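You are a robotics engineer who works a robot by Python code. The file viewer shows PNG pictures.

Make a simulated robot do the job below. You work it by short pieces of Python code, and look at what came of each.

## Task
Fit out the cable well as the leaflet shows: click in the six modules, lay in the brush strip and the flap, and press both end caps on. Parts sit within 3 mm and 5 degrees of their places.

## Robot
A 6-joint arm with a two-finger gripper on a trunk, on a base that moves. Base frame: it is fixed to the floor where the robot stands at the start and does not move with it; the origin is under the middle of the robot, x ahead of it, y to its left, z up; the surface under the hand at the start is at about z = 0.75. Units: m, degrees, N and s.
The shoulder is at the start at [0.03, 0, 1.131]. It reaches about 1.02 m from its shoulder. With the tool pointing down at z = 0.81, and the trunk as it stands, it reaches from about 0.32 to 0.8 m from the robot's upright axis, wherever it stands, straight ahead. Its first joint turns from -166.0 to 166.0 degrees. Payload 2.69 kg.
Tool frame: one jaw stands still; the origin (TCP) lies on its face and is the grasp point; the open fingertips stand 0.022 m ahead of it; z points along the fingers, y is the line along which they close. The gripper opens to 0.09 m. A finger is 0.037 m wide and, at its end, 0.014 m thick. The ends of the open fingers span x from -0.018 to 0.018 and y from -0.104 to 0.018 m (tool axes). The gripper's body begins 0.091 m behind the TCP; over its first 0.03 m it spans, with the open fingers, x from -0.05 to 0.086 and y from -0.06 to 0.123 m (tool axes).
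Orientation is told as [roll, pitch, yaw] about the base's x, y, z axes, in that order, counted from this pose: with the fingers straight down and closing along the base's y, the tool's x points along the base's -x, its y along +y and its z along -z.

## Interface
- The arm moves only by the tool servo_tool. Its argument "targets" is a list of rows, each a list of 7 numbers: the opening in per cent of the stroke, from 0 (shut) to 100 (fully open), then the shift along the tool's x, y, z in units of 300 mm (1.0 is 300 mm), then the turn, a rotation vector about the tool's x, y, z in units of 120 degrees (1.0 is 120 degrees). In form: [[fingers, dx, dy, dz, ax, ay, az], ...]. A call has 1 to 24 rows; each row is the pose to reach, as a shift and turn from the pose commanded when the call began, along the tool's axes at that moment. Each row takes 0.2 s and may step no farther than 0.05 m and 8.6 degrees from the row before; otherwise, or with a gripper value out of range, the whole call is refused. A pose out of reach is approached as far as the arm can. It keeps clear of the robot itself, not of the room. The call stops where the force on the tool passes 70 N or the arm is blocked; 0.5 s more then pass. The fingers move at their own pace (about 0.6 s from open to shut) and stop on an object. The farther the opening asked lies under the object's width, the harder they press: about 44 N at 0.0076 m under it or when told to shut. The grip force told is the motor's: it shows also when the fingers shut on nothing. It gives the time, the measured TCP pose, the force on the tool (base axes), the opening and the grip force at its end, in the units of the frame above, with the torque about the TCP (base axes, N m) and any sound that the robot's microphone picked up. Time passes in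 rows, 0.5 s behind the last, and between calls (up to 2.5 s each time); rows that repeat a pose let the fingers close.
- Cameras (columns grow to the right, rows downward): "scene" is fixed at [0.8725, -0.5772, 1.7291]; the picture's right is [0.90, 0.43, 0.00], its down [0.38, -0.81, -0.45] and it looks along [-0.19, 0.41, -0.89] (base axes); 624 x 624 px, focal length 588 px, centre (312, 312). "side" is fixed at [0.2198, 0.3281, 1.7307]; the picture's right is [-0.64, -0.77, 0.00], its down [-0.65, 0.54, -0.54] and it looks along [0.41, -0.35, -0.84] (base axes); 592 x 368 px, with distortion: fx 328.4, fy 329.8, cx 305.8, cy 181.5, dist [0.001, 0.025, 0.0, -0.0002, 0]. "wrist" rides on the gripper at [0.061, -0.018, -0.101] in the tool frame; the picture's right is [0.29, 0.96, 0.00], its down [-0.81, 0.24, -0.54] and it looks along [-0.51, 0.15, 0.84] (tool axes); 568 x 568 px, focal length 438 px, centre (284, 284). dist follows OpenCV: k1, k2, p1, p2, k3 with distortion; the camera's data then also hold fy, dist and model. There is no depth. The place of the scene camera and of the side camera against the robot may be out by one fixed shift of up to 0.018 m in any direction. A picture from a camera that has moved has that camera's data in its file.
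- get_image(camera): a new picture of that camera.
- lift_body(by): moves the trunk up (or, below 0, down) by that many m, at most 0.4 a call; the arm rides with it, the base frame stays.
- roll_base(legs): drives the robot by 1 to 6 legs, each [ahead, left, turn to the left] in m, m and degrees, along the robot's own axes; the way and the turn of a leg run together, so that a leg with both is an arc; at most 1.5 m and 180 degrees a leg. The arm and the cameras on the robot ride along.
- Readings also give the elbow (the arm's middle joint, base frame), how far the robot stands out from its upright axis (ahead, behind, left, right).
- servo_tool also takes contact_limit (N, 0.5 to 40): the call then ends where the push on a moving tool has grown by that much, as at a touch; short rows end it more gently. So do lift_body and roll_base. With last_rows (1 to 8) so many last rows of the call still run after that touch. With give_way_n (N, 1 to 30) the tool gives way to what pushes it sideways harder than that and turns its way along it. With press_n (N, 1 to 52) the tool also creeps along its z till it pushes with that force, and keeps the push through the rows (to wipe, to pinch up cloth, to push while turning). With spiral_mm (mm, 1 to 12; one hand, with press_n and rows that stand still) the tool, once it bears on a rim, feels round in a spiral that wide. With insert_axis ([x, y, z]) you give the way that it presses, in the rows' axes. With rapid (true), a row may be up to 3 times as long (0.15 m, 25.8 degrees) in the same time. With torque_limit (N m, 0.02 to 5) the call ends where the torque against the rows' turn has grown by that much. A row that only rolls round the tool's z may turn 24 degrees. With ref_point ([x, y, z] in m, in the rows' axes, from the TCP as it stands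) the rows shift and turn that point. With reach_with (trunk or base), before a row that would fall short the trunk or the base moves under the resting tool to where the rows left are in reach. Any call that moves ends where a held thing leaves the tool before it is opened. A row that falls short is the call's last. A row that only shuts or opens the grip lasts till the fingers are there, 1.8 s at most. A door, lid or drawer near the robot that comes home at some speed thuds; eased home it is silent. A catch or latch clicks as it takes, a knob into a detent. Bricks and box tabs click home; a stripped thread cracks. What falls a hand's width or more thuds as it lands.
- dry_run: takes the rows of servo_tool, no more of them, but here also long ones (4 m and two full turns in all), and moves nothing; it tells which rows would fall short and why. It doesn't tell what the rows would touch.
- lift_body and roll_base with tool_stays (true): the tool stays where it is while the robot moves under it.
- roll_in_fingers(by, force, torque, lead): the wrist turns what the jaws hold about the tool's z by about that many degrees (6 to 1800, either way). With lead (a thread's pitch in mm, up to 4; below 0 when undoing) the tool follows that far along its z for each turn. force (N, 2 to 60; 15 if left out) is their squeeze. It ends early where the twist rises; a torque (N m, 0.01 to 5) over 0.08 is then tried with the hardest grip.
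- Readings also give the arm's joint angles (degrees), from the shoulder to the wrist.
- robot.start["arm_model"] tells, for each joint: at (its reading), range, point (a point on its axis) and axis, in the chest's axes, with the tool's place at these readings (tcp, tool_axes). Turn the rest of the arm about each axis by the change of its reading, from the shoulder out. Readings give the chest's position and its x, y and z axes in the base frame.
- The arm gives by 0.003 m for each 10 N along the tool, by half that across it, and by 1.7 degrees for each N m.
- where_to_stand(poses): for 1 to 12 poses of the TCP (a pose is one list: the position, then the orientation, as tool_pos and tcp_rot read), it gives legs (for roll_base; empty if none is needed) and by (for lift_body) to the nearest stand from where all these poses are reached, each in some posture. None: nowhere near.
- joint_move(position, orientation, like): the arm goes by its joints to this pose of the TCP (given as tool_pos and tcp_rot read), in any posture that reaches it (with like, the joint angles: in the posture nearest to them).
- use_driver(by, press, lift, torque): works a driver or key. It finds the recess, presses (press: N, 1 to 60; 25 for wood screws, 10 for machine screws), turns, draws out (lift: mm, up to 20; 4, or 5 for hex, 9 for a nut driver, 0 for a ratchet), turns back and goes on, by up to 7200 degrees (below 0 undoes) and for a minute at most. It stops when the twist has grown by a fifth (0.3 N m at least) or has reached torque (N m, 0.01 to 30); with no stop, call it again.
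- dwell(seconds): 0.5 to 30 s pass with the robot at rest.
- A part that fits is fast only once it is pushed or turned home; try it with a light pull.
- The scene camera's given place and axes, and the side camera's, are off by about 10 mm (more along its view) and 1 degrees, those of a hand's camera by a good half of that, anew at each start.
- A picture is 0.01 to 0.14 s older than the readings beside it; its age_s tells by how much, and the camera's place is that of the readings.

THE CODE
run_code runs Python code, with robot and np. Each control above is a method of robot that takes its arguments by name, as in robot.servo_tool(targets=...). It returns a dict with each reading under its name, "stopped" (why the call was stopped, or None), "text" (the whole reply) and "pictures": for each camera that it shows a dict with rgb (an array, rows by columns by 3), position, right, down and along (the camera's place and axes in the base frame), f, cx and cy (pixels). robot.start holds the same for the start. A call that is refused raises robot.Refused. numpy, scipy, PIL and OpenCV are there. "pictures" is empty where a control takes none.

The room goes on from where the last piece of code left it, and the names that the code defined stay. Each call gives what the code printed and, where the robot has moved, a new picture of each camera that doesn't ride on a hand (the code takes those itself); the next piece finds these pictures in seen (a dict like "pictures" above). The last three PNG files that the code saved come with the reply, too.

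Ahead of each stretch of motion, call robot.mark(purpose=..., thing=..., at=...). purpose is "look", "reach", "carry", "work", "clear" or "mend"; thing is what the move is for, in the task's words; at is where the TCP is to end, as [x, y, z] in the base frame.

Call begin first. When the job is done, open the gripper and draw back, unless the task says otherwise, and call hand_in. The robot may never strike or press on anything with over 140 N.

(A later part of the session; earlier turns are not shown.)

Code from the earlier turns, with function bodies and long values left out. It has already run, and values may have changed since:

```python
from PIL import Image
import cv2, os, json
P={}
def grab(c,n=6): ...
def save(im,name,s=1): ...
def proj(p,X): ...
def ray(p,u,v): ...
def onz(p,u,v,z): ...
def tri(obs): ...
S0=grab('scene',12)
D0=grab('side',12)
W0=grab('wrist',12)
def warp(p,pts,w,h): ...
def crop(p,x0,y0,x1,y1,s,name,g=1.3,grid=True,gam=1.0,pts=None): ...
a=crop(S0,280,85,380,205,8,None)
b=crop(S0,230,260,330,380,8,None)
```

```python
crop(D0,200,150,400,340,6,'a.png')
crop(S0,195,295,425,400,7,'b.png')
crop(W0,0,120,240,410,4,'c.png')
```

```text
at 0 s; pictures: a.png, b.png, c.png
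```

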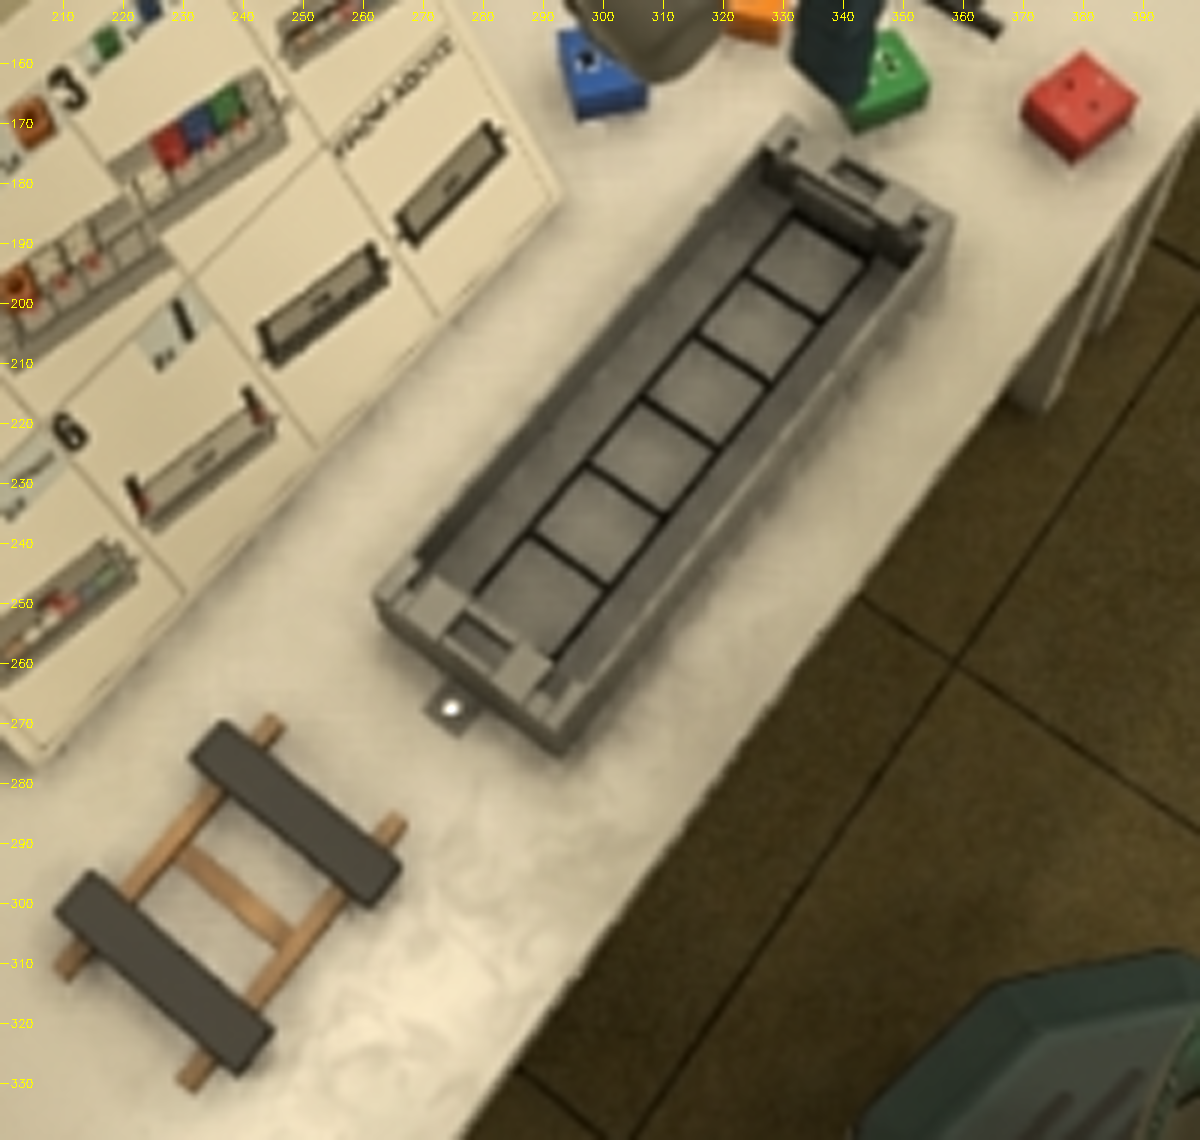

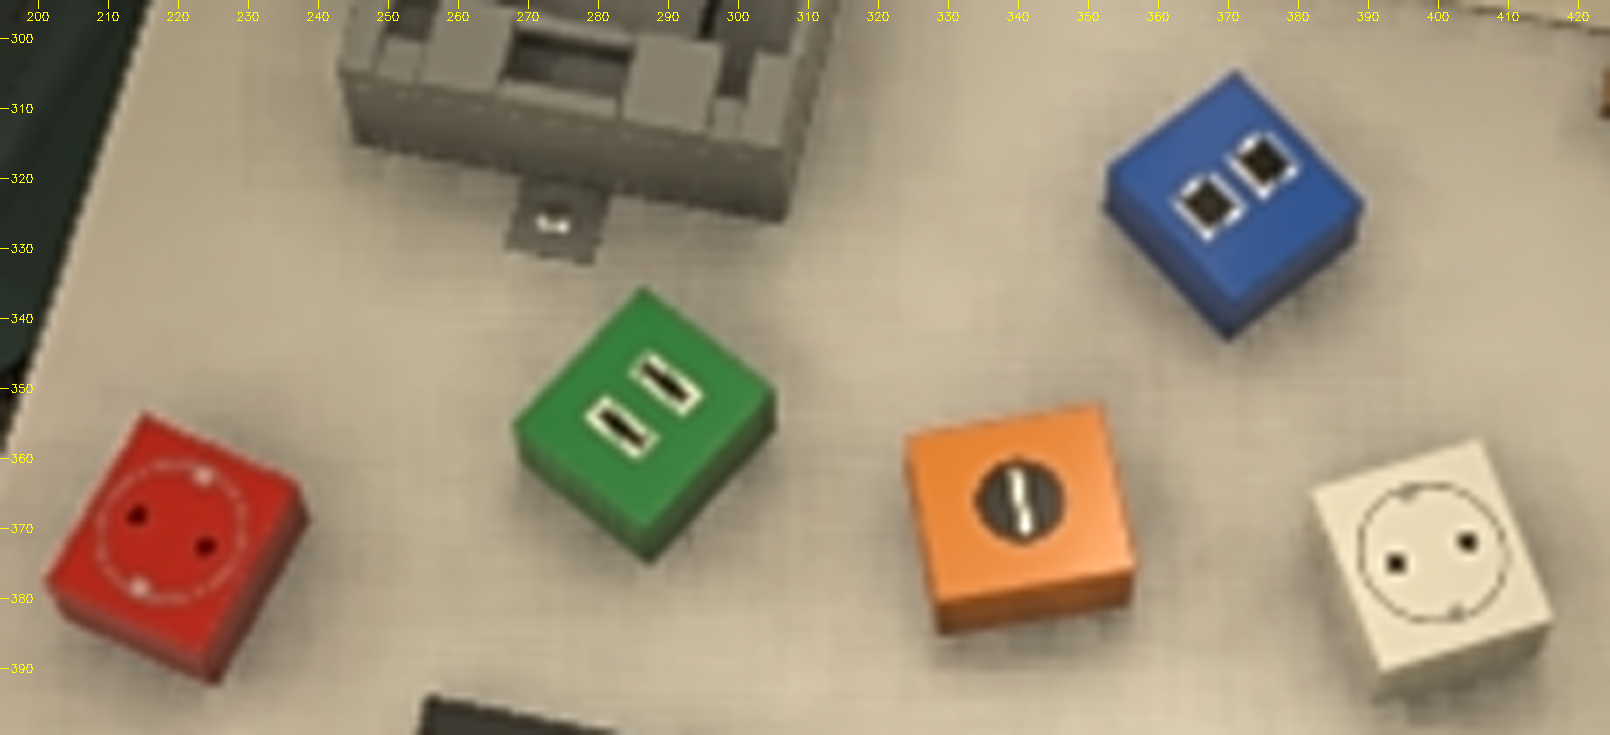

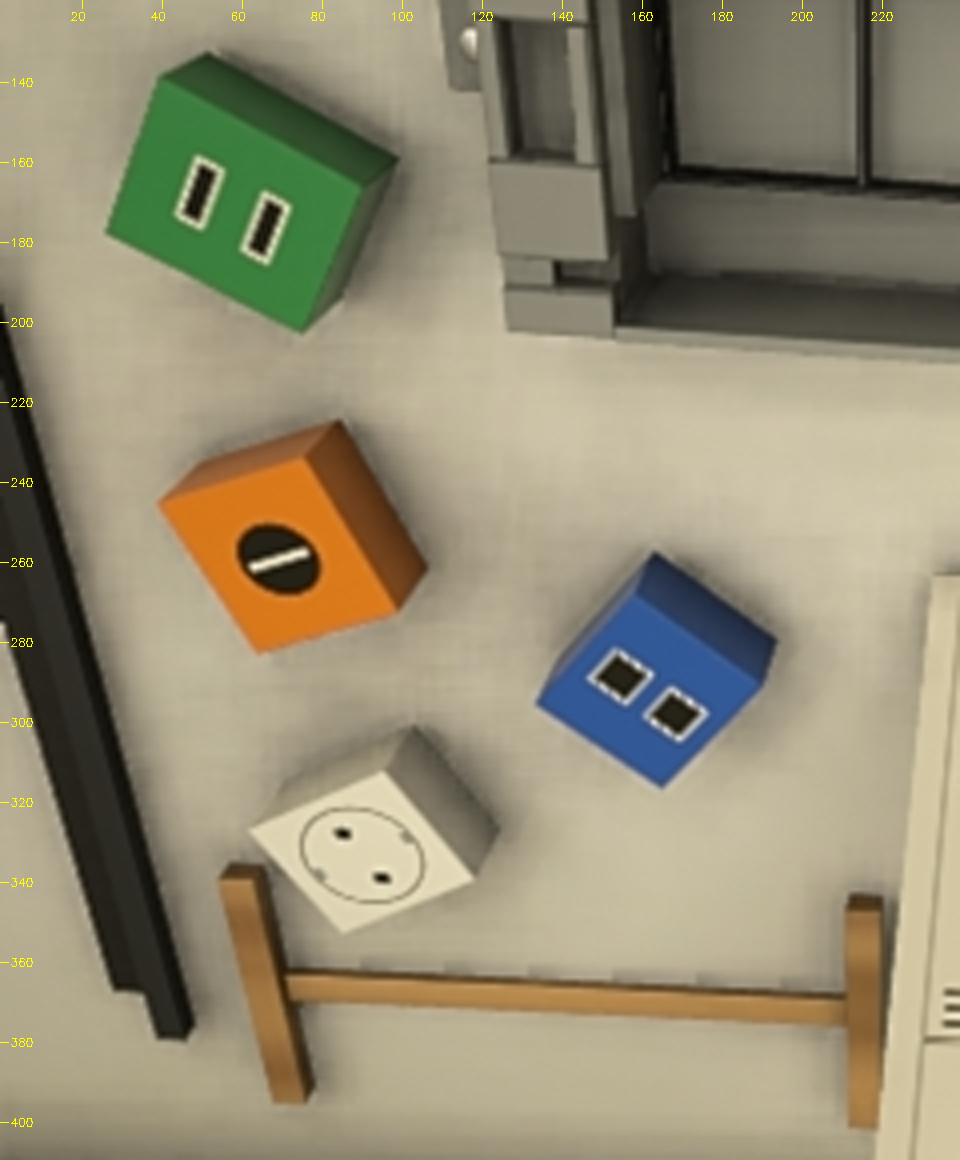

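```python
from scipy.spatial.transform import Rotation as Rot
from scipy.optimize import least_squares
np.set_printoptions(precision=4,suppress=True,linewidth=160)
OBS={
'wNR':[('W0',111.3,70.7),('S0',243,304),('D0',358.3,185.8)],
'wNL':[('W0',527.3,104),('S0',288,153.7),('D0',292,271.5)],
'wFR':[('W0',126.3,202),('S0',306.3,315.3),('D0',330.3,168.6)],
'wFL':[('W0',487,225.3),('S0',343,162),('D0',261.8,249)],
'wNRb':[('W0',126.5,65.6),('S0',245.2,315)],
'g1':[('W0',39,138.7),('S0',268,355)],
'g2':[('W0',89.3,165.5),('S0',286.5,335.5)],
'g3':[('W0',75,202.5),('S0',305.3,350.5)],
'g4':[('W0',26,177.5),('S0',286.7,370)],
'o1':[('W0',39,245),('S0',328.3,380.3)],
'o2':[('W0',75.7,233.5),('S0',323.7,356.8)],
'o3':[('W0',98.7,271.5),('S0',351.8,352.2)],
'o4':[('W0',64.3,283),('S0',356.6,375.6)],
'o1b':[('W0',49.5,235),('S0',328.6,385.3)],
'b1':[('W0',133.5,295.5),('S0',370.3,337.6)],
'b2':[('W0',158.3,269.3),('S0',352.7,318.3)],
'b3':[('W0',189.7,290.7),('S0',371,304.5)],
'b4':[('W0',164.7,316.5),('S0',389.4,323.6)],
'w1':[('W0',61.7,327),('S0',391.8,390.4)],
'w2':[('W0',95.3,312.3),('S0',381.8,365)],
'w3':[('W0',117.7,338.8),('S0',405.8,357.5)],
'w4':[('W0',85.5,352.5),('S0',416.3,382.8)],
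}
CAM={'W0':W0,'S0':S0,'D0':D0}
for k,o in OBS.items():
    X,e=tri([(CAM[c],u,v) for c,u,v in o]);print(k,X,e)
for nm,(u,v),z in [('red',(219.3,370.3),.772),('white2',(451,531.5),.772),('strip a',(255.5,397),.76),('strip b',(449,436),.76),('pin a',(201.5,523.5),.753),('pin b',(416,546.5),.753),('handle',(310.5,504),.77),('cap1',(344,105),.77),('cap2',(336,134),.77),('leaf br',(361.5,287),.75),('leaf bl',(394,123),.75),('table nr',(139,536),.75),('table fr',(479,613),.75),('table nl',(301,39),.75),('table fl',(521,68),.75)]:
    print(nm,onz(S0,u,v,z))
print(tri([(S0,492.3,33),(D0,136.3,209)]),tri([(S0,471.3,219),(D0,252,110.3)]))
```

```text
wNR [ 0.5495 -0.1822  0.7855] [array([-5.3,  3.5]), array([ 0.7, -0.9]), array([0.4, 1.5])]
wNL [0.4669 0.1719 0.792 ] [array([-10.9,  -0.4]), array([ 1.1, -3.7]), array([0.2, 1. ])]
wFR [ 0.6642 -0.1559  0.7888] [array([-3.8,  0.2]), array([ 0.8, -0.6]), array([-0.2,  0.8])]
wFL [0.5794 0.1992 0.7926] [array([-8.4, -2.3]), array([ 1. , -3.5]), array([-0.3,  0.6])]
wNRb [ 0.5469 -0.181   0.7332] [array([-0.6, -1. ]), array([ 0.5, -0.1])]
g1 [ 0.6314 -0.2471  0.7666] [array([-0.3, -0.4]), array([ 0.3, -0.1])]
g2 [ 0.6443 -0.1986  0.766 ] [array([-0.6, -0.8]), array([ 0.5, -0.2])]
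g3 [ 0.6883 -0.2107  0.7676] [array([-1. , -1.3]), array([ 0.9, -0.3])]
g4 [ 0.6747 -0.259   0.7691] [array([-0.6, -0.7]), array([ 0.5, -0.1])]
o1 [ 0.7492 -0.2455  0.772 ] [array([-1.1, -1.4]), array([ 1. , -0.4])]
o2 [ 0.7237 -0.208   0.7699] [array([-1.4, -1.8]), array([ 1.2, -0.5])]
o3 [ 0.765  -0.1796  0.7719] [array([-1.2, -1.5]), array([ 1.1, -0.6])]
o4 [ 0.7906 -0.2168  0.7741] [array([-1.6, -1.9]), array([ 1.4, -0.7])]
o1b [ 0.7499 -0.2452  0.7461] [array([-0.8, -1. ]), array([ 0.8, -0.3])]
b1 [ 0.7847 -0.1385  0.7733] [array([-2.2, -2.7]), array([ 2. , -1.2])]
b2 [ 0.7409 -0.1156  0.7715] [array([-2.3, -3. ]), array([ 2. , -1.2])]
b3 [ 0.7597 -0.0756  0.7719] [array([-2.1, -2.6]), array([ 1.8, -1.2])]
b4 [ 0.805  -0.0982  0.7736] [array([-2. , -2.5]), array([ 1.8, -1.3])]
w1 [ 0.8556 -0.2168  0.7773] [array([-1.6, -1.9]), array([ 1.5, -0.9])]
w2 [ 0.8228 -0.1795  0.7744] [array([-1.8, -2.1]), array([ 1.7, -1. ])]
w3 [ 0.8554 -0.1491  0.7763] [array([-1.7, -2.1]), array([ 1.6, -1.1])]
w4 [ 0.8886 -0.1861  0.7783] [array([-1.7, -2. ]), array([ 1.6, -1.1])]
red [ 0.5689 -0.311   0.772 ]
white2 [ 1.0203 -0.3902  0.772 ]
strip a [ 0.6456 -0.3239  0.76  ]
strip b [ 0.9696 -0.2464  0.76  ]
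pin a [ 0.6639 -0.5427  0.753 ]
pin b [ 0.9814 -0.4304  0.753 ]
handle [ 0.8077 -0.4451  0.77  ]
cap1 [0.5102 0.3586 0.77  ]
cap2 [0.5291 0.2731 0.77  ]
leaf br [ 0.7242 -0.0409  0.75  ]
leaf bl [0.6256 0.3756 0.75  ]
table nr [ 0.5841 -0.6004  0.75  ]
table fr [ 1.0989 -0.4764  0.75  ]
table nl [0.319  0.5343 0.75  ]
table fl [0.8329 0.6656 0.75  ]
(array([0.7739, 0.4015, 1.0127]), [array([ 1.9, -1.2]), array([1.5, 0.7])]) (array([ 0.8675, -0.0067,  1.012 ]), [array([ 1.2, -0.5]), array([0.6, 0.3])])
at 0 s; pictures: none, as the robot has not moved
```

```python
a=crop(S0,160,0,330,185,6,None,gam=.8)
b=crop(D0,270,35,400,189,7,None,gam=.8)
h=min(a.shape[0],b.shape[0])
Image.fromarray(np.hstack([a[:h],b[:h]])).save('a.png')
print(robot.where_to_stand(poses=[[1.02,-0.39,0.78,0,0,-70],[0.565,0.008,0.78,0,0,-77],[0.51,0.36,0.78,0,0,13],[0.569,-0.311,0.78,0,0,0]])['text'])
```

```text
legs: [[0.375, -0.15, 0.0]]
by: 0.2
at 0 s; pictures: scene, side, a.png
```

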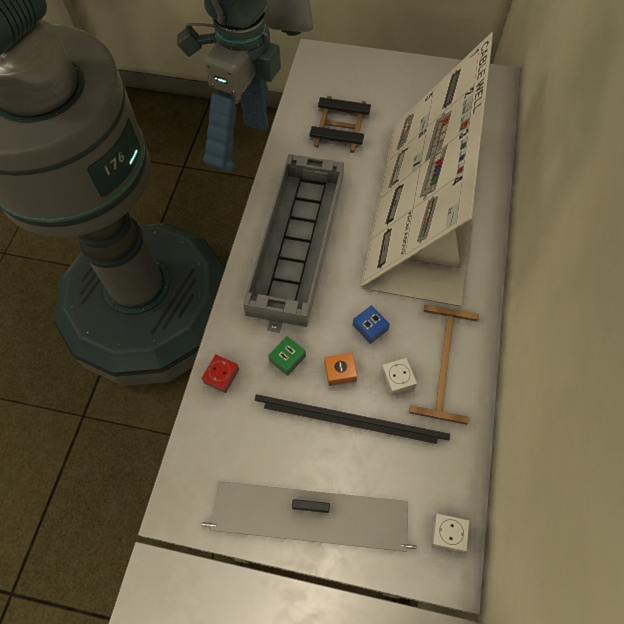

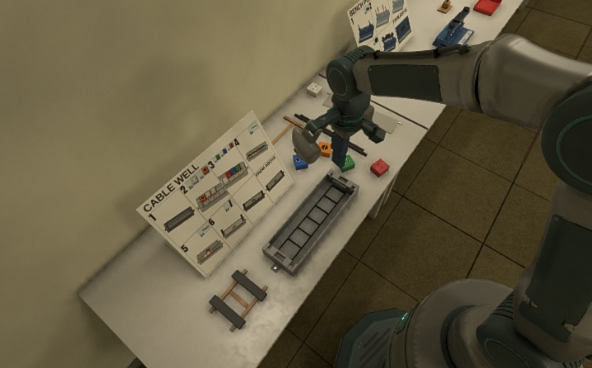

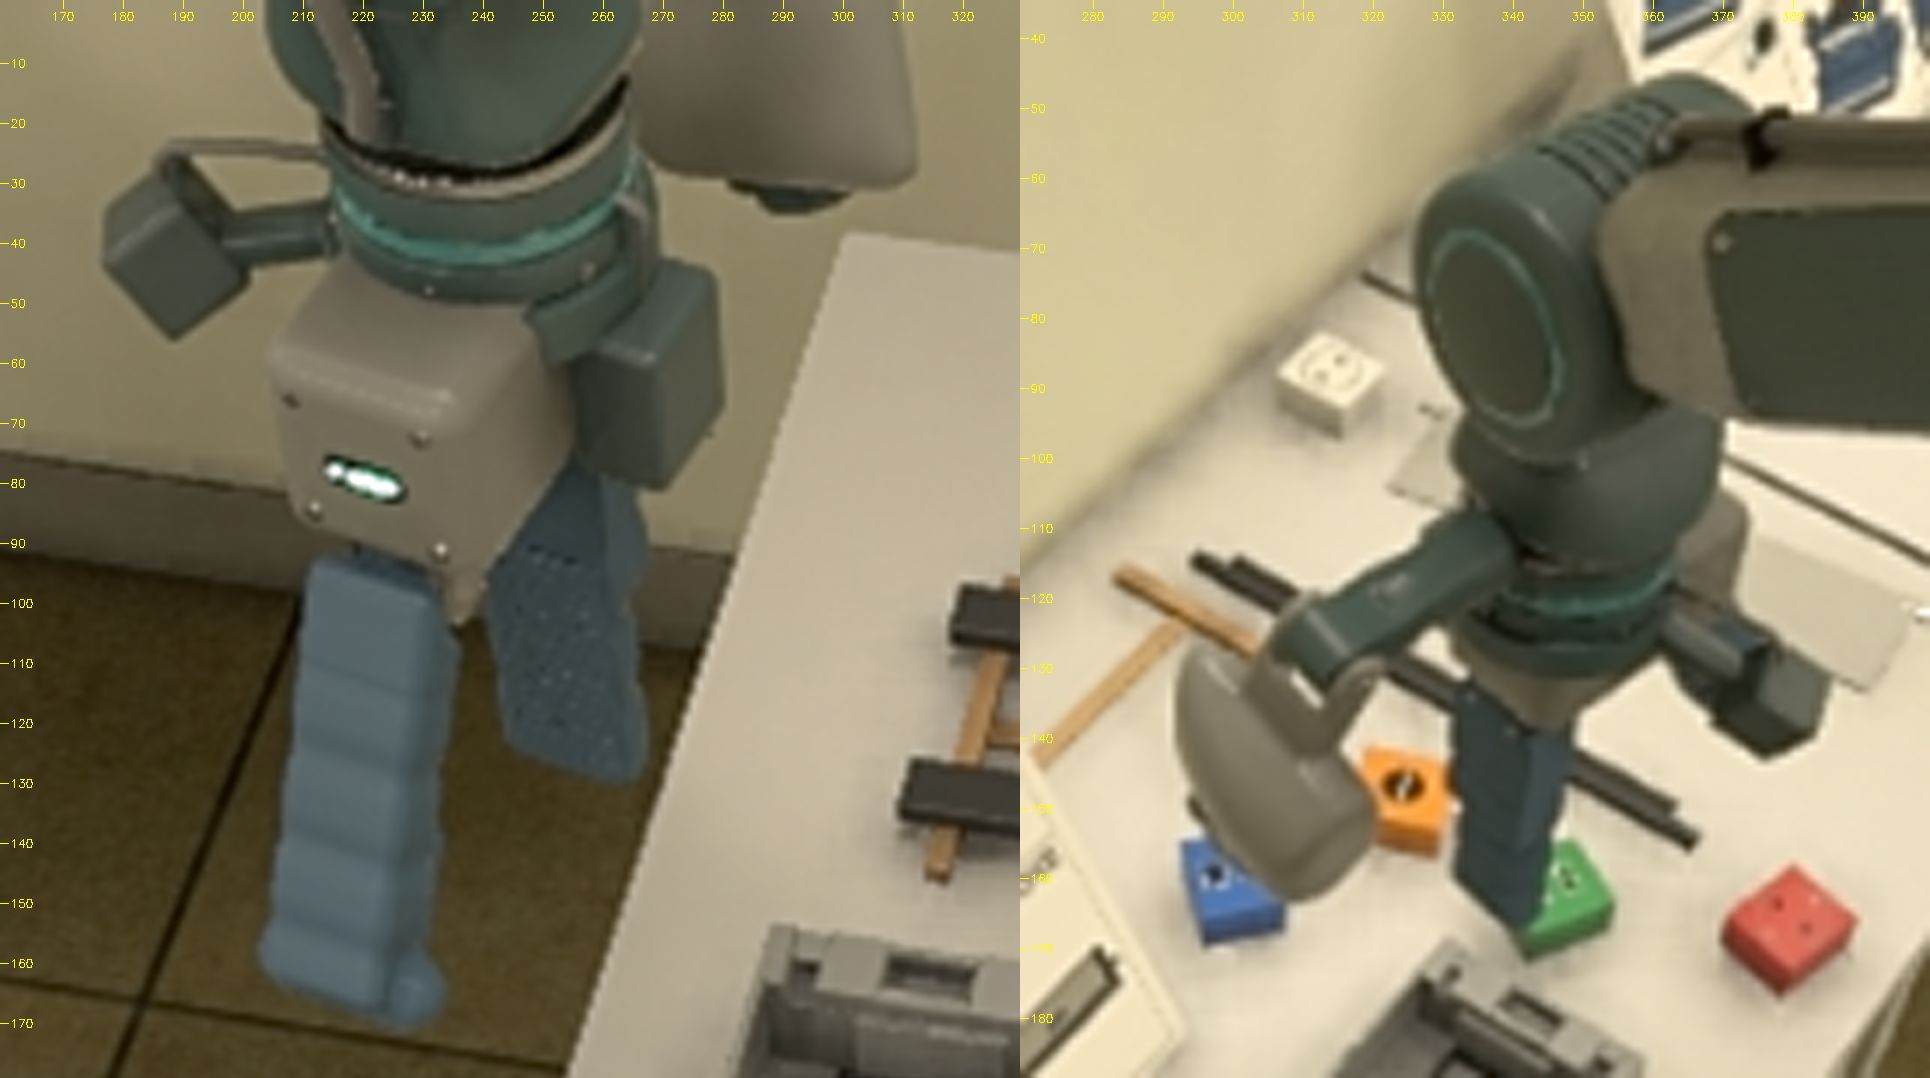

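```python
R0=np.diag([-1.,1,-1])
def Rof(rpy): return Rot.from_euler('xyz',rpy,degrees=True).as_matrix()@R0
def Ryaw(y): return Rof([0,0,y])
ST={}
LOG=[]
def upd(r):
    ST['p']=np.array(r['tool_pos'],float);ST['R']=Rof(r['tcp_rot']);ST['rot']=np.array(r['tcp_rot']);ST['w']=r['grip_width'];ST['r']=r
    LOG.append({k:v for k,v in r.items() if k!='pictures'})
    return r
def brief(r):
    ex=[l for l in r['text'].split('\n') if l.split(':')[0] not in ('time_s','tool_pos','tcp_rot','wrist_force','torque','grip_width','gripper_force','joint angles','elbow','trunk travel left (down, up)','robot x, y, heading','stands out','chest position','chest axes')]
    print('t',r['time_s'],'p',r['tool_pos'],'rot',r['tcp_rot'],'F',r['wrist_force'],'T',r['torque'],'w',r['grip_width'],r['gripper_force'],'| stop:',r['stopped'],ex)
upd(robot.start); ST['g']=100
# nominal mount from the first picture
Rc0=np.stack([W0['right'],W0['down'],W0['along']],1)
print('mount',ST['R'].T@(W0['position']-ST['p']),'\n',ST['R'].T@Rc0)
W0['tp']=ST['p'].copy();W0['tR']=ST['R'].copy()
th=np.radians(15);d=np.array([0.232,-0.336])
c,s=np.cos(th/2),np.sin(th/2)
al=np.array([[c,s],[-s,c]])@d/(s/(th/2))
print(al)
robot.mark(purpose='reach',thing='orange module',at=[0.739,-0.231,1.107])
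r=upd(robot.roll_base(legs=[[float(al[0]),float(al[1]),15.0]]))
print(r['text'])
def wrist(n=4):
    p=grab('wrist',n);p['tp']=ST['p'].copy();p['tR']=ST['R'].copy();return p
W1=wrist(8);save(W1['rgb']*1.2,'a.png',2)
```

```text
mount [ 0.0612 -0.0177 -0.0999] 
 [[ 0.2885 -0.807  -0.5155]
 [ 0.9575  0.243   0.1554]
 [-0.0002 -0.5383  0.8427]]
[ 0.1867 -0.3644]
time_s: 2.6
tool_pos: [0.7373, -0.2373, 1.107]
tcp_rot: [0.0, 0.1, 14.9]
wrist_force: [-0.6, 0.2, 0.4]
torque: [-0.02, 0.0, 0.02]
grip_width: 0.0901
gripper_force: 0.0
joint angles: [3.5, 15.4, 0.0, 106.7, 0.0, 57.9, -3.5]
elbow: [0.4052, -0.307, 1.513]
trunk travel left (down, up): [-0.2, 0.34]
robot x, y, heading: [0.2301, -0.3409, 14.9]
stands out: [0.579, 0.27, 0.27, 0.27]
chest position: [0.2333, -0.3409, 1.1307]
chest axes: [[0.9663, 0.2573, -0.0022], [-0.2573, 0.9663, -0.0005], [0.002, 0.001, 1.0]]
at 3 s; pictures: scene, side, a.png
```

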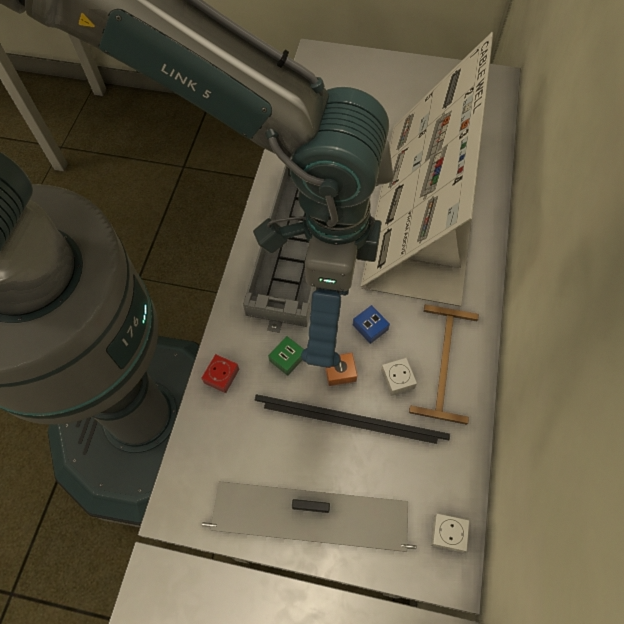

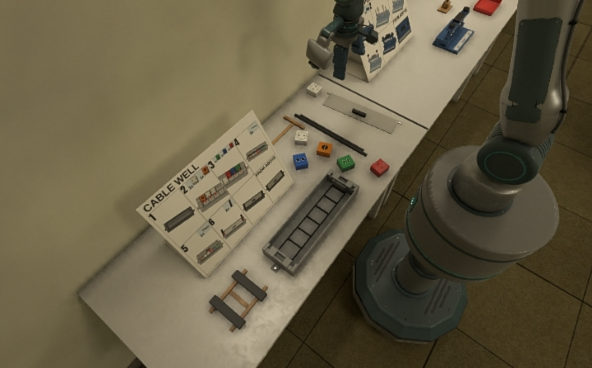

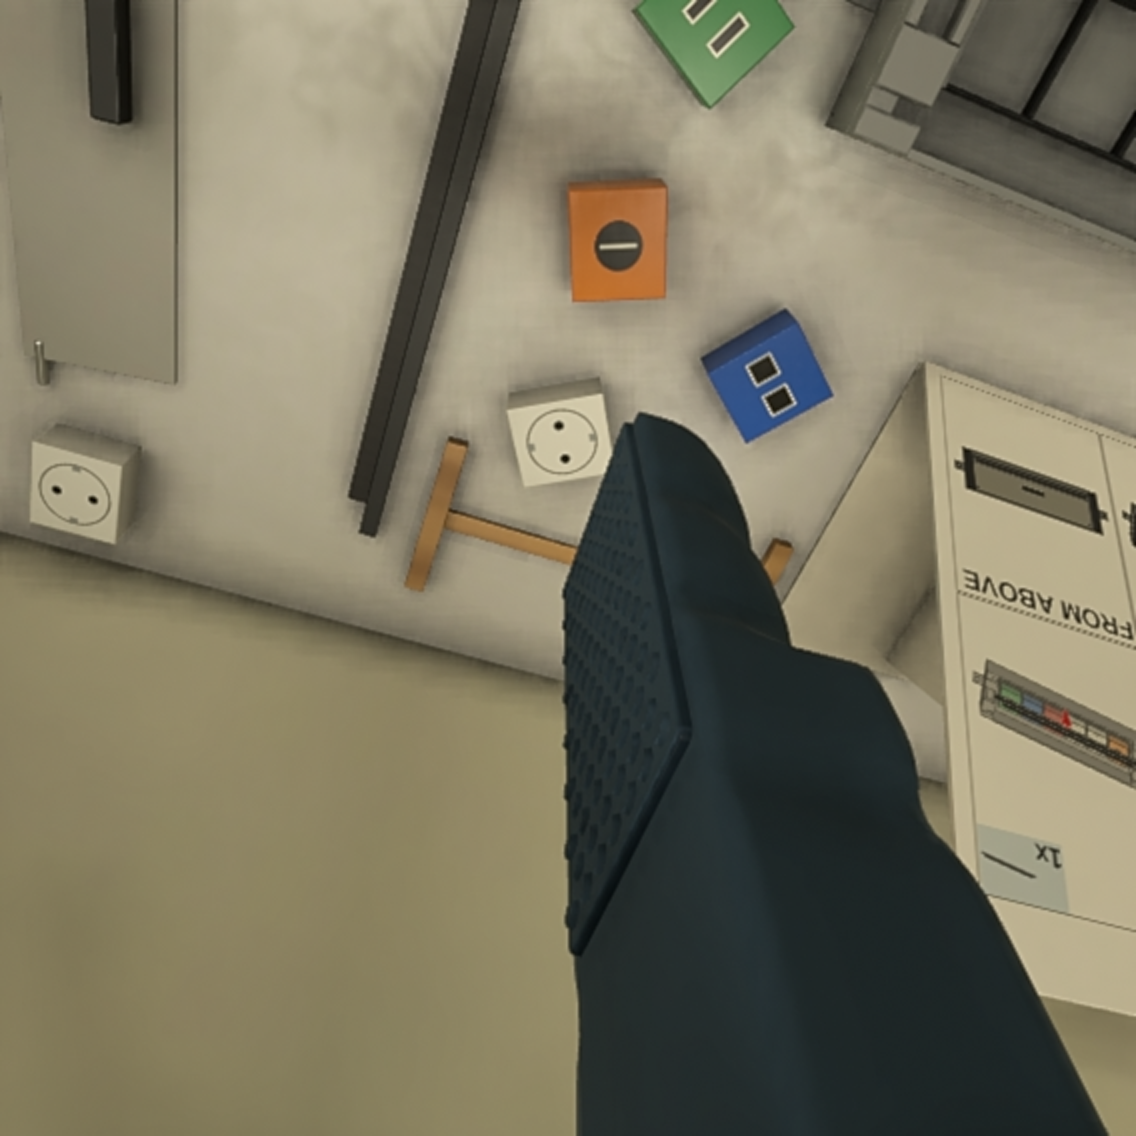

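```python
Rc1=np.stack([W1['right'],W1['down'],W1['along']],1)
print('mount',ST['R'].T@(W1['position']-ST['p']),'\n',ST['R'].T@Rc1)
S1=grab('scene',8);D1=grab('side',12)
crop(W1,240,0,480,260,5,'a.png',g=1.15)
crop(W1,0,0,260,300,4,'b.png',g=1.3,gam=.8)
a=crop(W1,460,200,568,460,5,None,g=1.3,grid=False)[::-1,::-1]
b=crop(D1,290,75,410,185,8,None,g=1.15)
b=np.vstack([b,np.zeros((a.shape[0]-b.shape[0],b.shape[1],3),np.uint8)])
Image.fromarray(np.hstack([a,b])).save('c.png')
```

```text
mount [ 0.0583 -0.0179 -0.1011] 
 [[ 0.2882 -0.8075 -0.5148]
 [ 0.9576  0.2431  0.1546]
 [ 0.0003 -0.5374  0.8433]]
at 3 s; pictures: a.png, b.png, c.png
```

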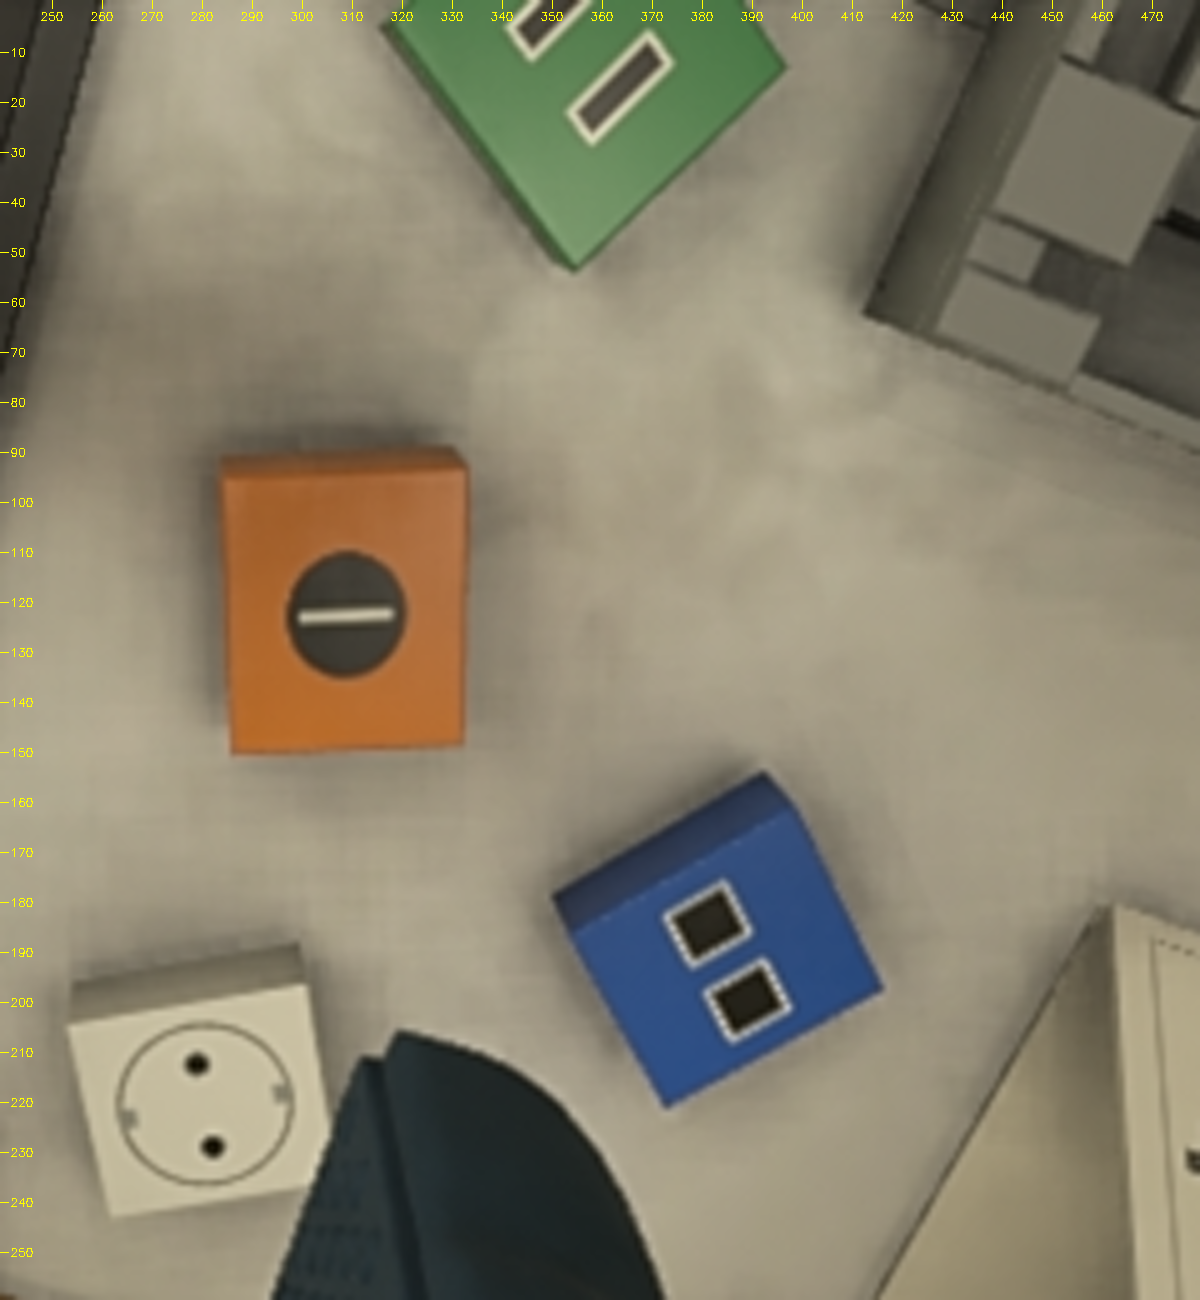

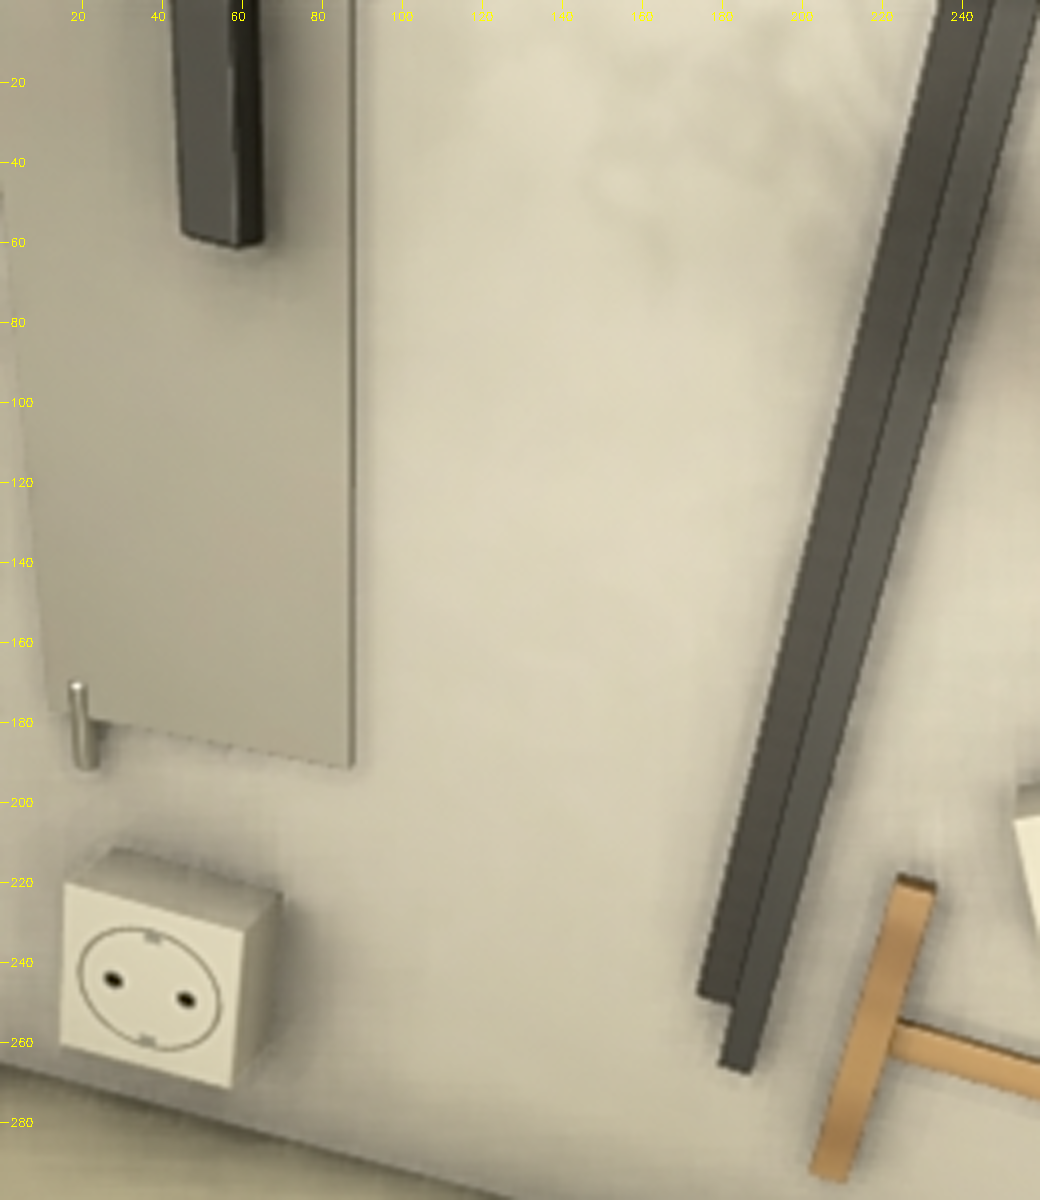

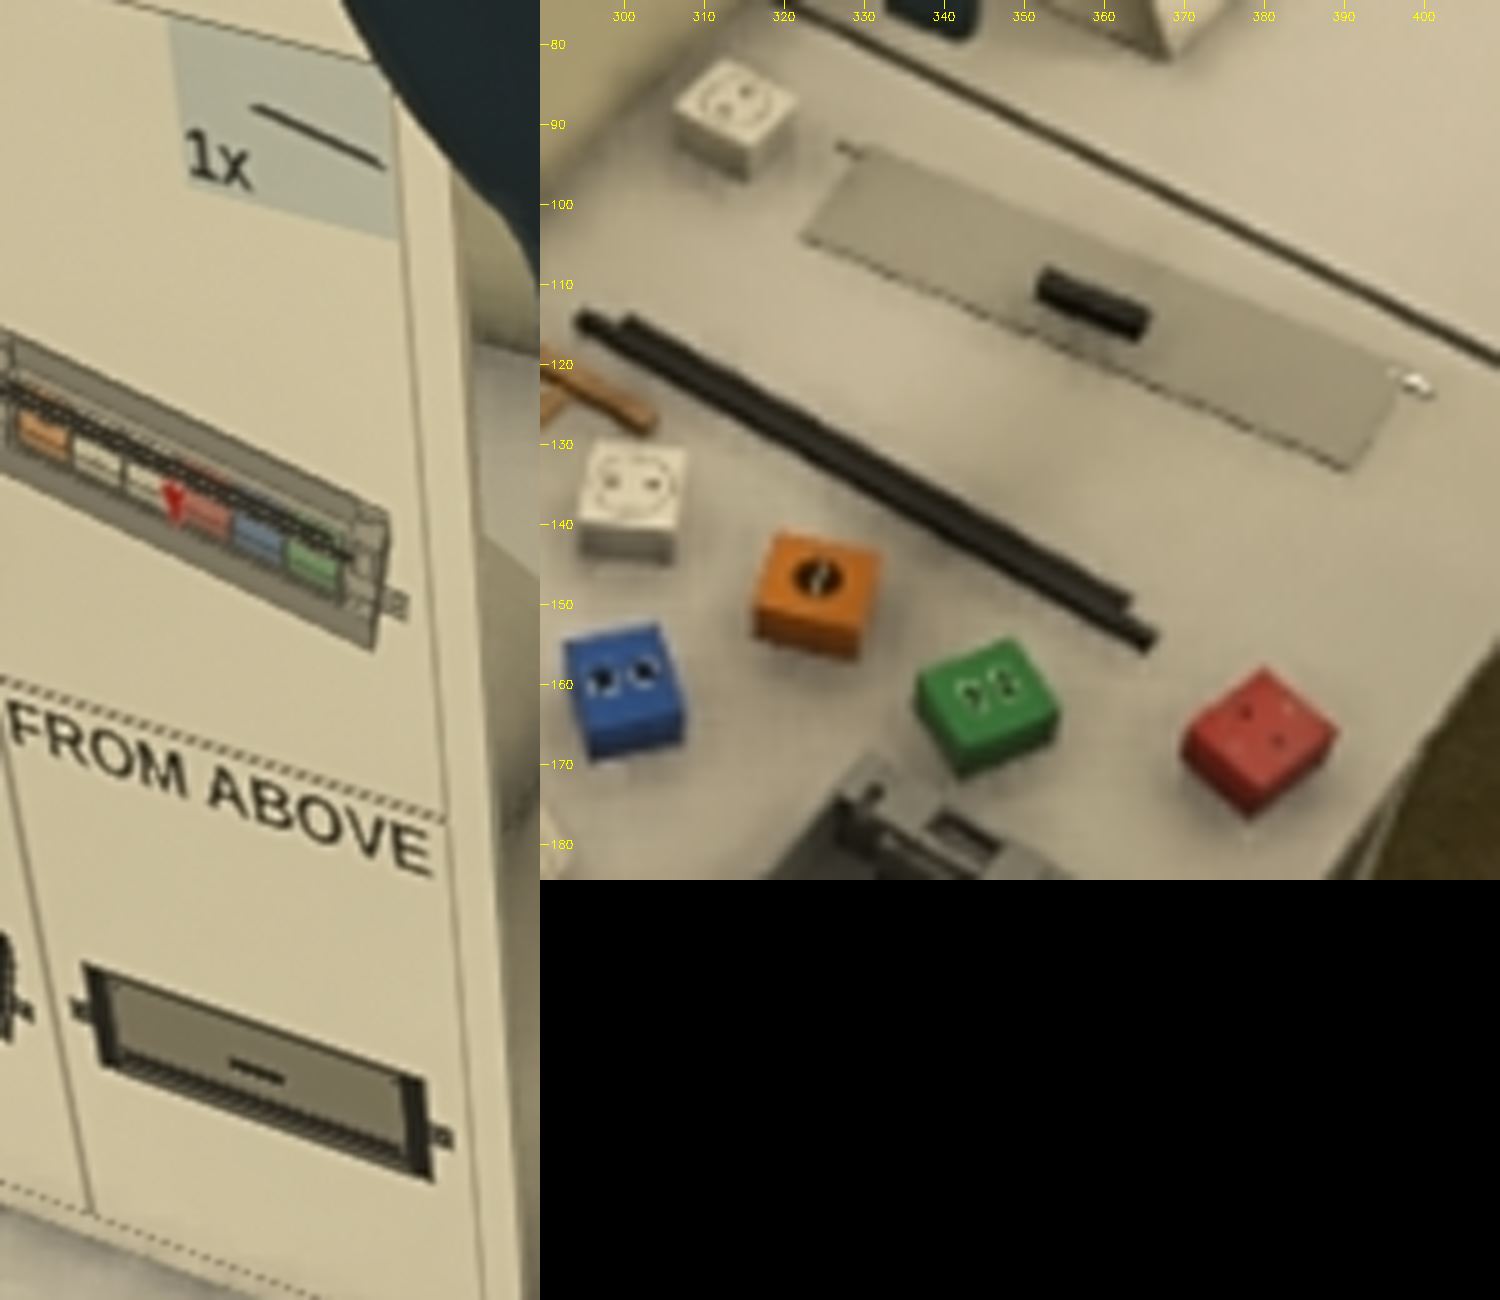

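```python
OBS['o1']+=[('W1',284,94.8)];OBS['o2']+=[('W1',333.3,93.2)];OBS['o3']+=[('W1',332.4,148.4)];OBS['o4']+=[('W1',285.8,150.3)]
OBS['o1b']+=[('W1',283.7,91)]
OBS['b1']+=[('W1',373,221.2)];OBS['b2']+=[('W1',354.3,186.8)];OBS['b3']+=[('W1',398.5,161.3)];OBS['b4']+=[('W1',416.4,197.3)]
# blue corner order is checked below
OBS['b1'][-1]=('W1',354.3,186.8);OBS['b2'][-1]=('W1',398.5,161.3);OBS['b3'][-1]=('W1',416.4,197.3);OBS['b4'][-1]=('W1',373,221.2)
OBS['w1']+=[('W1',253,204.4)];OBS['w2']+=[('W1',301,196.3)];OBS['w4']+=[('W1',262,243)]
OBS['g3']+=[('W1',397,13)];OBS['g4']+=[('W1',355,54)]
OBS['wFR']+=[('W1',426.6,66.5)]
OBS['wFRb']=[('W1',412.3,62.4),('S0',306.5,326.2)]
OBS['v1']=[('W1',15.5,220),('S0',432.8,543.6)]
OBS['v2']=[('W1',60.7,232.3),('S0',436.3,513)]
OBS['v3']=[('W1',57.5,271.5),('S0',468.7,519.7)]
OBS['v4']=[('W1',14.3,260.7),('S0',466,550.8)]
OBS['fl1']=[('W1',87,191),('S0',407.3,500.7),('D0',322.2,103.8)]
OBS['oc']=[('W1',308.7,122.6),('S0',340.3,366),('W0',69.2,259.2),('D0',324.4,146.6)]
OBS['rc']=[('S0',219.1,370.4),('D0',379.7,165.2)]
OBS['capA']=[('S0',311,125.8),('D0',266.7,294)]
OBS['capB']=[('S0',363.3,133.4),('D0',236.5,269.5)]
CAM['W1']=W1
def corr(p,d):
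    q=dict(p);Rc=np.stack([p['right'],p['down'],p['along']],1)
    U,_,Vt=np.linalg.svd(Rc);Rc=U@Vt
    q['position']=p['position']+Rc@d[:3];Rn=Rc@Rot.from_rotvec(d[3:6]).as_matrix()
    q['right'],q['down'],q['along']=Rn.T
    q['cx']=p['cx']-.5;q['cy']=p['cy']-.5
    return q
names=list(OBS)
X0=np.array([tri([(CAM[c],u,v) for c,u,v in OBS[k]])[0] for k in names])
def cams(x): return {c:corr(CAM[c],x[{'W':0,'S':6,'D':12}[c[0]]:][:6]) for c in CAM}
def res(x):
    C=cams(x);X=x[18:].reshape(-1,3);r=[]
    for i,k in enumerate(names):
        for c,u,v in OBS[k]: r+=list((proj(C[c],X[i])[0]-[u,v])/0.4)
    r+=list(x[:18]/np.array([.004]*3+[.007]*3+([.012]*3+[.012]*3)*2))
    for grp in [[k for k in names if k[0] in 'gobwv' and len(k)==2 and k[1] in '1234'],['wNR','wNL','wFR','wFL']]:
        z=np.array([X[names.index(k),2] for k in grp]);r+=list((z-z.mean())/0.0002)
    return np.array(r)
s=least_squares(res,np.r_[np.zeros(18),X0.ravel()],loss='soft_l1',x_scale=0.001)
print(s.x[:18].reshape(3,6),s.cost)
XP=dict(zip(names,s.x[18:].reshape(-1,3)));C=cams(s.x);cal0=s.x[:18].copy()
for k in names: print(k,XP[k],[np.round(proj(C[c],XP[k])[0]-[u,v],1).tolist() for c,u,v in OBS[k]])
for m in 'gobwv': print(m,[round(np.linalg.norm(XP[m+str(i+1)]-XP[m+str((i+1)%4+1)]),4) for i in range(4)])
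```

```text
[[ 0.0002 -0.001   0.0013  0.0159  0.0129 -0.0025]
 [ 0.0038 -0.0178  0.0008  0.0032 -0.0097  0.0082]
 [ 0.0029 -0.0038 -0.0181 -0.0136 -0.0048  0.0081]] 429.3429473618812
wNR [ 0.5363 -0.1702  0.7965] [[0.1, 0.1], [-0.1, 0.0], [0.6, -0.0]]
wNL [0.4551 0.1814 0.7965] [[0.1, 0.1], [0.0, 0.0], [1.3, 0.1]]
wFR [ 0.6502 -0.1441  0.7965] [[0.4, 0.3], [-0.4, 0.5], [-0.0, -0.0], [-0.0, -0.1]]
wFL [0.568  0.2088 0.7965] [[0.0, 0.1], [0.0, -0.1], [0.9, 0.1]]
wNRb [ 0.5362 -0.1704  0.7527] [[-0.0, -0.1], [0.3, -0.0]]
g1 [ 0.6185 -0.2343  0.7799] [[-0.0, 0.0], [-0.0, -0.1]]
g2 [ 0.6308 -0.1872  0.7799] [[0.0, 0.2], [-0.5, -0.0]]
g3 [ 0.6404 -0.1999  0.7799] [[0.2, -31.3], [-17.6, -7.0], [-18.9, 0.5]]
g4 [ 0.6609 -0.2442  0.7799] [[1.6, 0.2], [0.4, -0.9], [-34.7, -49.4]]
o1 [ 0.7349 -0.2326  0.7798] [[-0.5, 0.1], [0.2, -0.0], [0.3, -0.0]]
o2 [ 0.7099 -0.1958  0.7798] [[-0.4, 0.4], [0.5, -0.1], [0.3, -0.3]]
o3 [ 0.7505 -0.168   0.7799] [[0.1, 0.7], [-0.1, 0.1], [0.1, -0.3]]
o4 [ 0.776  -0.2045  0.7799] [[-0.5, -0.3], [0.3, 0.1], [0.4, 0.2]]
o1b [ 0.7353 -0.2325  0.7537] [[-0.1, 0.0], [-0.0, 0.2], [0.1, 0.0]]
b1 [ 0.7702 -0.1271  0.7799] [[0.0, -0.2], [0.6, -0.2], [-0.1, -0.1]]
b2 [ 0.7266 -0.1054  0.7799] [[-0.2, -0.6], [0.6, 0.1], [0.2, 0.2]]
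b3 [ 0.7453 -0.0662  0.7799] [[0.1, 0.1], [0.1, 0.3], [0.1, -0.1]]
b4 [ 0.7898 -0.0877  0.7799] [[0.1, 0.0], [-0.0, -0.1], [-0.1, -0.0]]
w1 [ 0.8406 -0.204   0.7799] [[-0.0, -0.5], [0.1, 0.0], [0.0, 0.2]]
w2 [ 0.8072 -0.1672  0.7799] [[-0.0, -0.2], [0.0, -0.5], [-0.2, 0.1]]
w3 [ 0.8403 -0.1375  0.7799] [[0.0, 0.1], [-0.1, 0.1]]
w4 [ 0.8736 -0.1737  0.7799] [[0.0, -0.3], [0.0, 0.1], [-0.0, 0.1]]
wFRb [ 0.6514 -0.1456  0.7575] [[-0.0, -0.0], [0.1, -0.0]]
v1 [ 0.9864 -0.4056  0.7799] [[-0.0, 0.1], [-0.1, 0.0]]
v2 [ 0.9758 -0.3615  0.7798] [[-0.1, 0.3], [-0.4, -0.1]]
v3 [ 1.0248 -0.3497  0.7799] [[-0.0, 0.1], [-0.1, 0.0]]
v4 [ 1.0356 -0.3941  0.7799] [[0.1, -0.2], [0.2, 0.1]]
fl1 [ 0.9304 -0.3581  0.7544] [[0.0, 0.1], [-0.2, 0.1], [-0.2, -0.1]]
oc [ 0.743  -0.2004  0.7801] [[0.2, -0.0], [0.1, 0.2], [-0.2, 0.0], [-0.1, 0.4]]
rc [ 0.5542 -0.296   0.7795] [[-0.0, 0.0], [-0.1, -0.0]]
capA [0.4602 0.2805 0.7858] [[-0.4, 0.1], [-1.5, -0.1]]
capB [0.5725 0.3052 0.7878] [[-0.3, 0.1], [-0.7, -0.1]]
g [np.float64(0.0487), np.float64(0.016), np.float64(0.0488), np.float64(0.0435)]
o [np.float64(0.0446), np.float64(0.0492), np.float64(0.0446), np.float64(0.0498)]
b [np.float64(0.0486), np.float64(0.0435), np.float64(0.0495), np.float64(0.044)]
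w [np.float64(0.0498), np.float64(0.0444), np.float64(0.0492), np.float64(0.0448)]
v [np.float64(0.0454), np.float64(0.0504), np.float64(0.0456), np.float64(0.0505)]
at 3 s; pictures: none, as the robot has not moved
```

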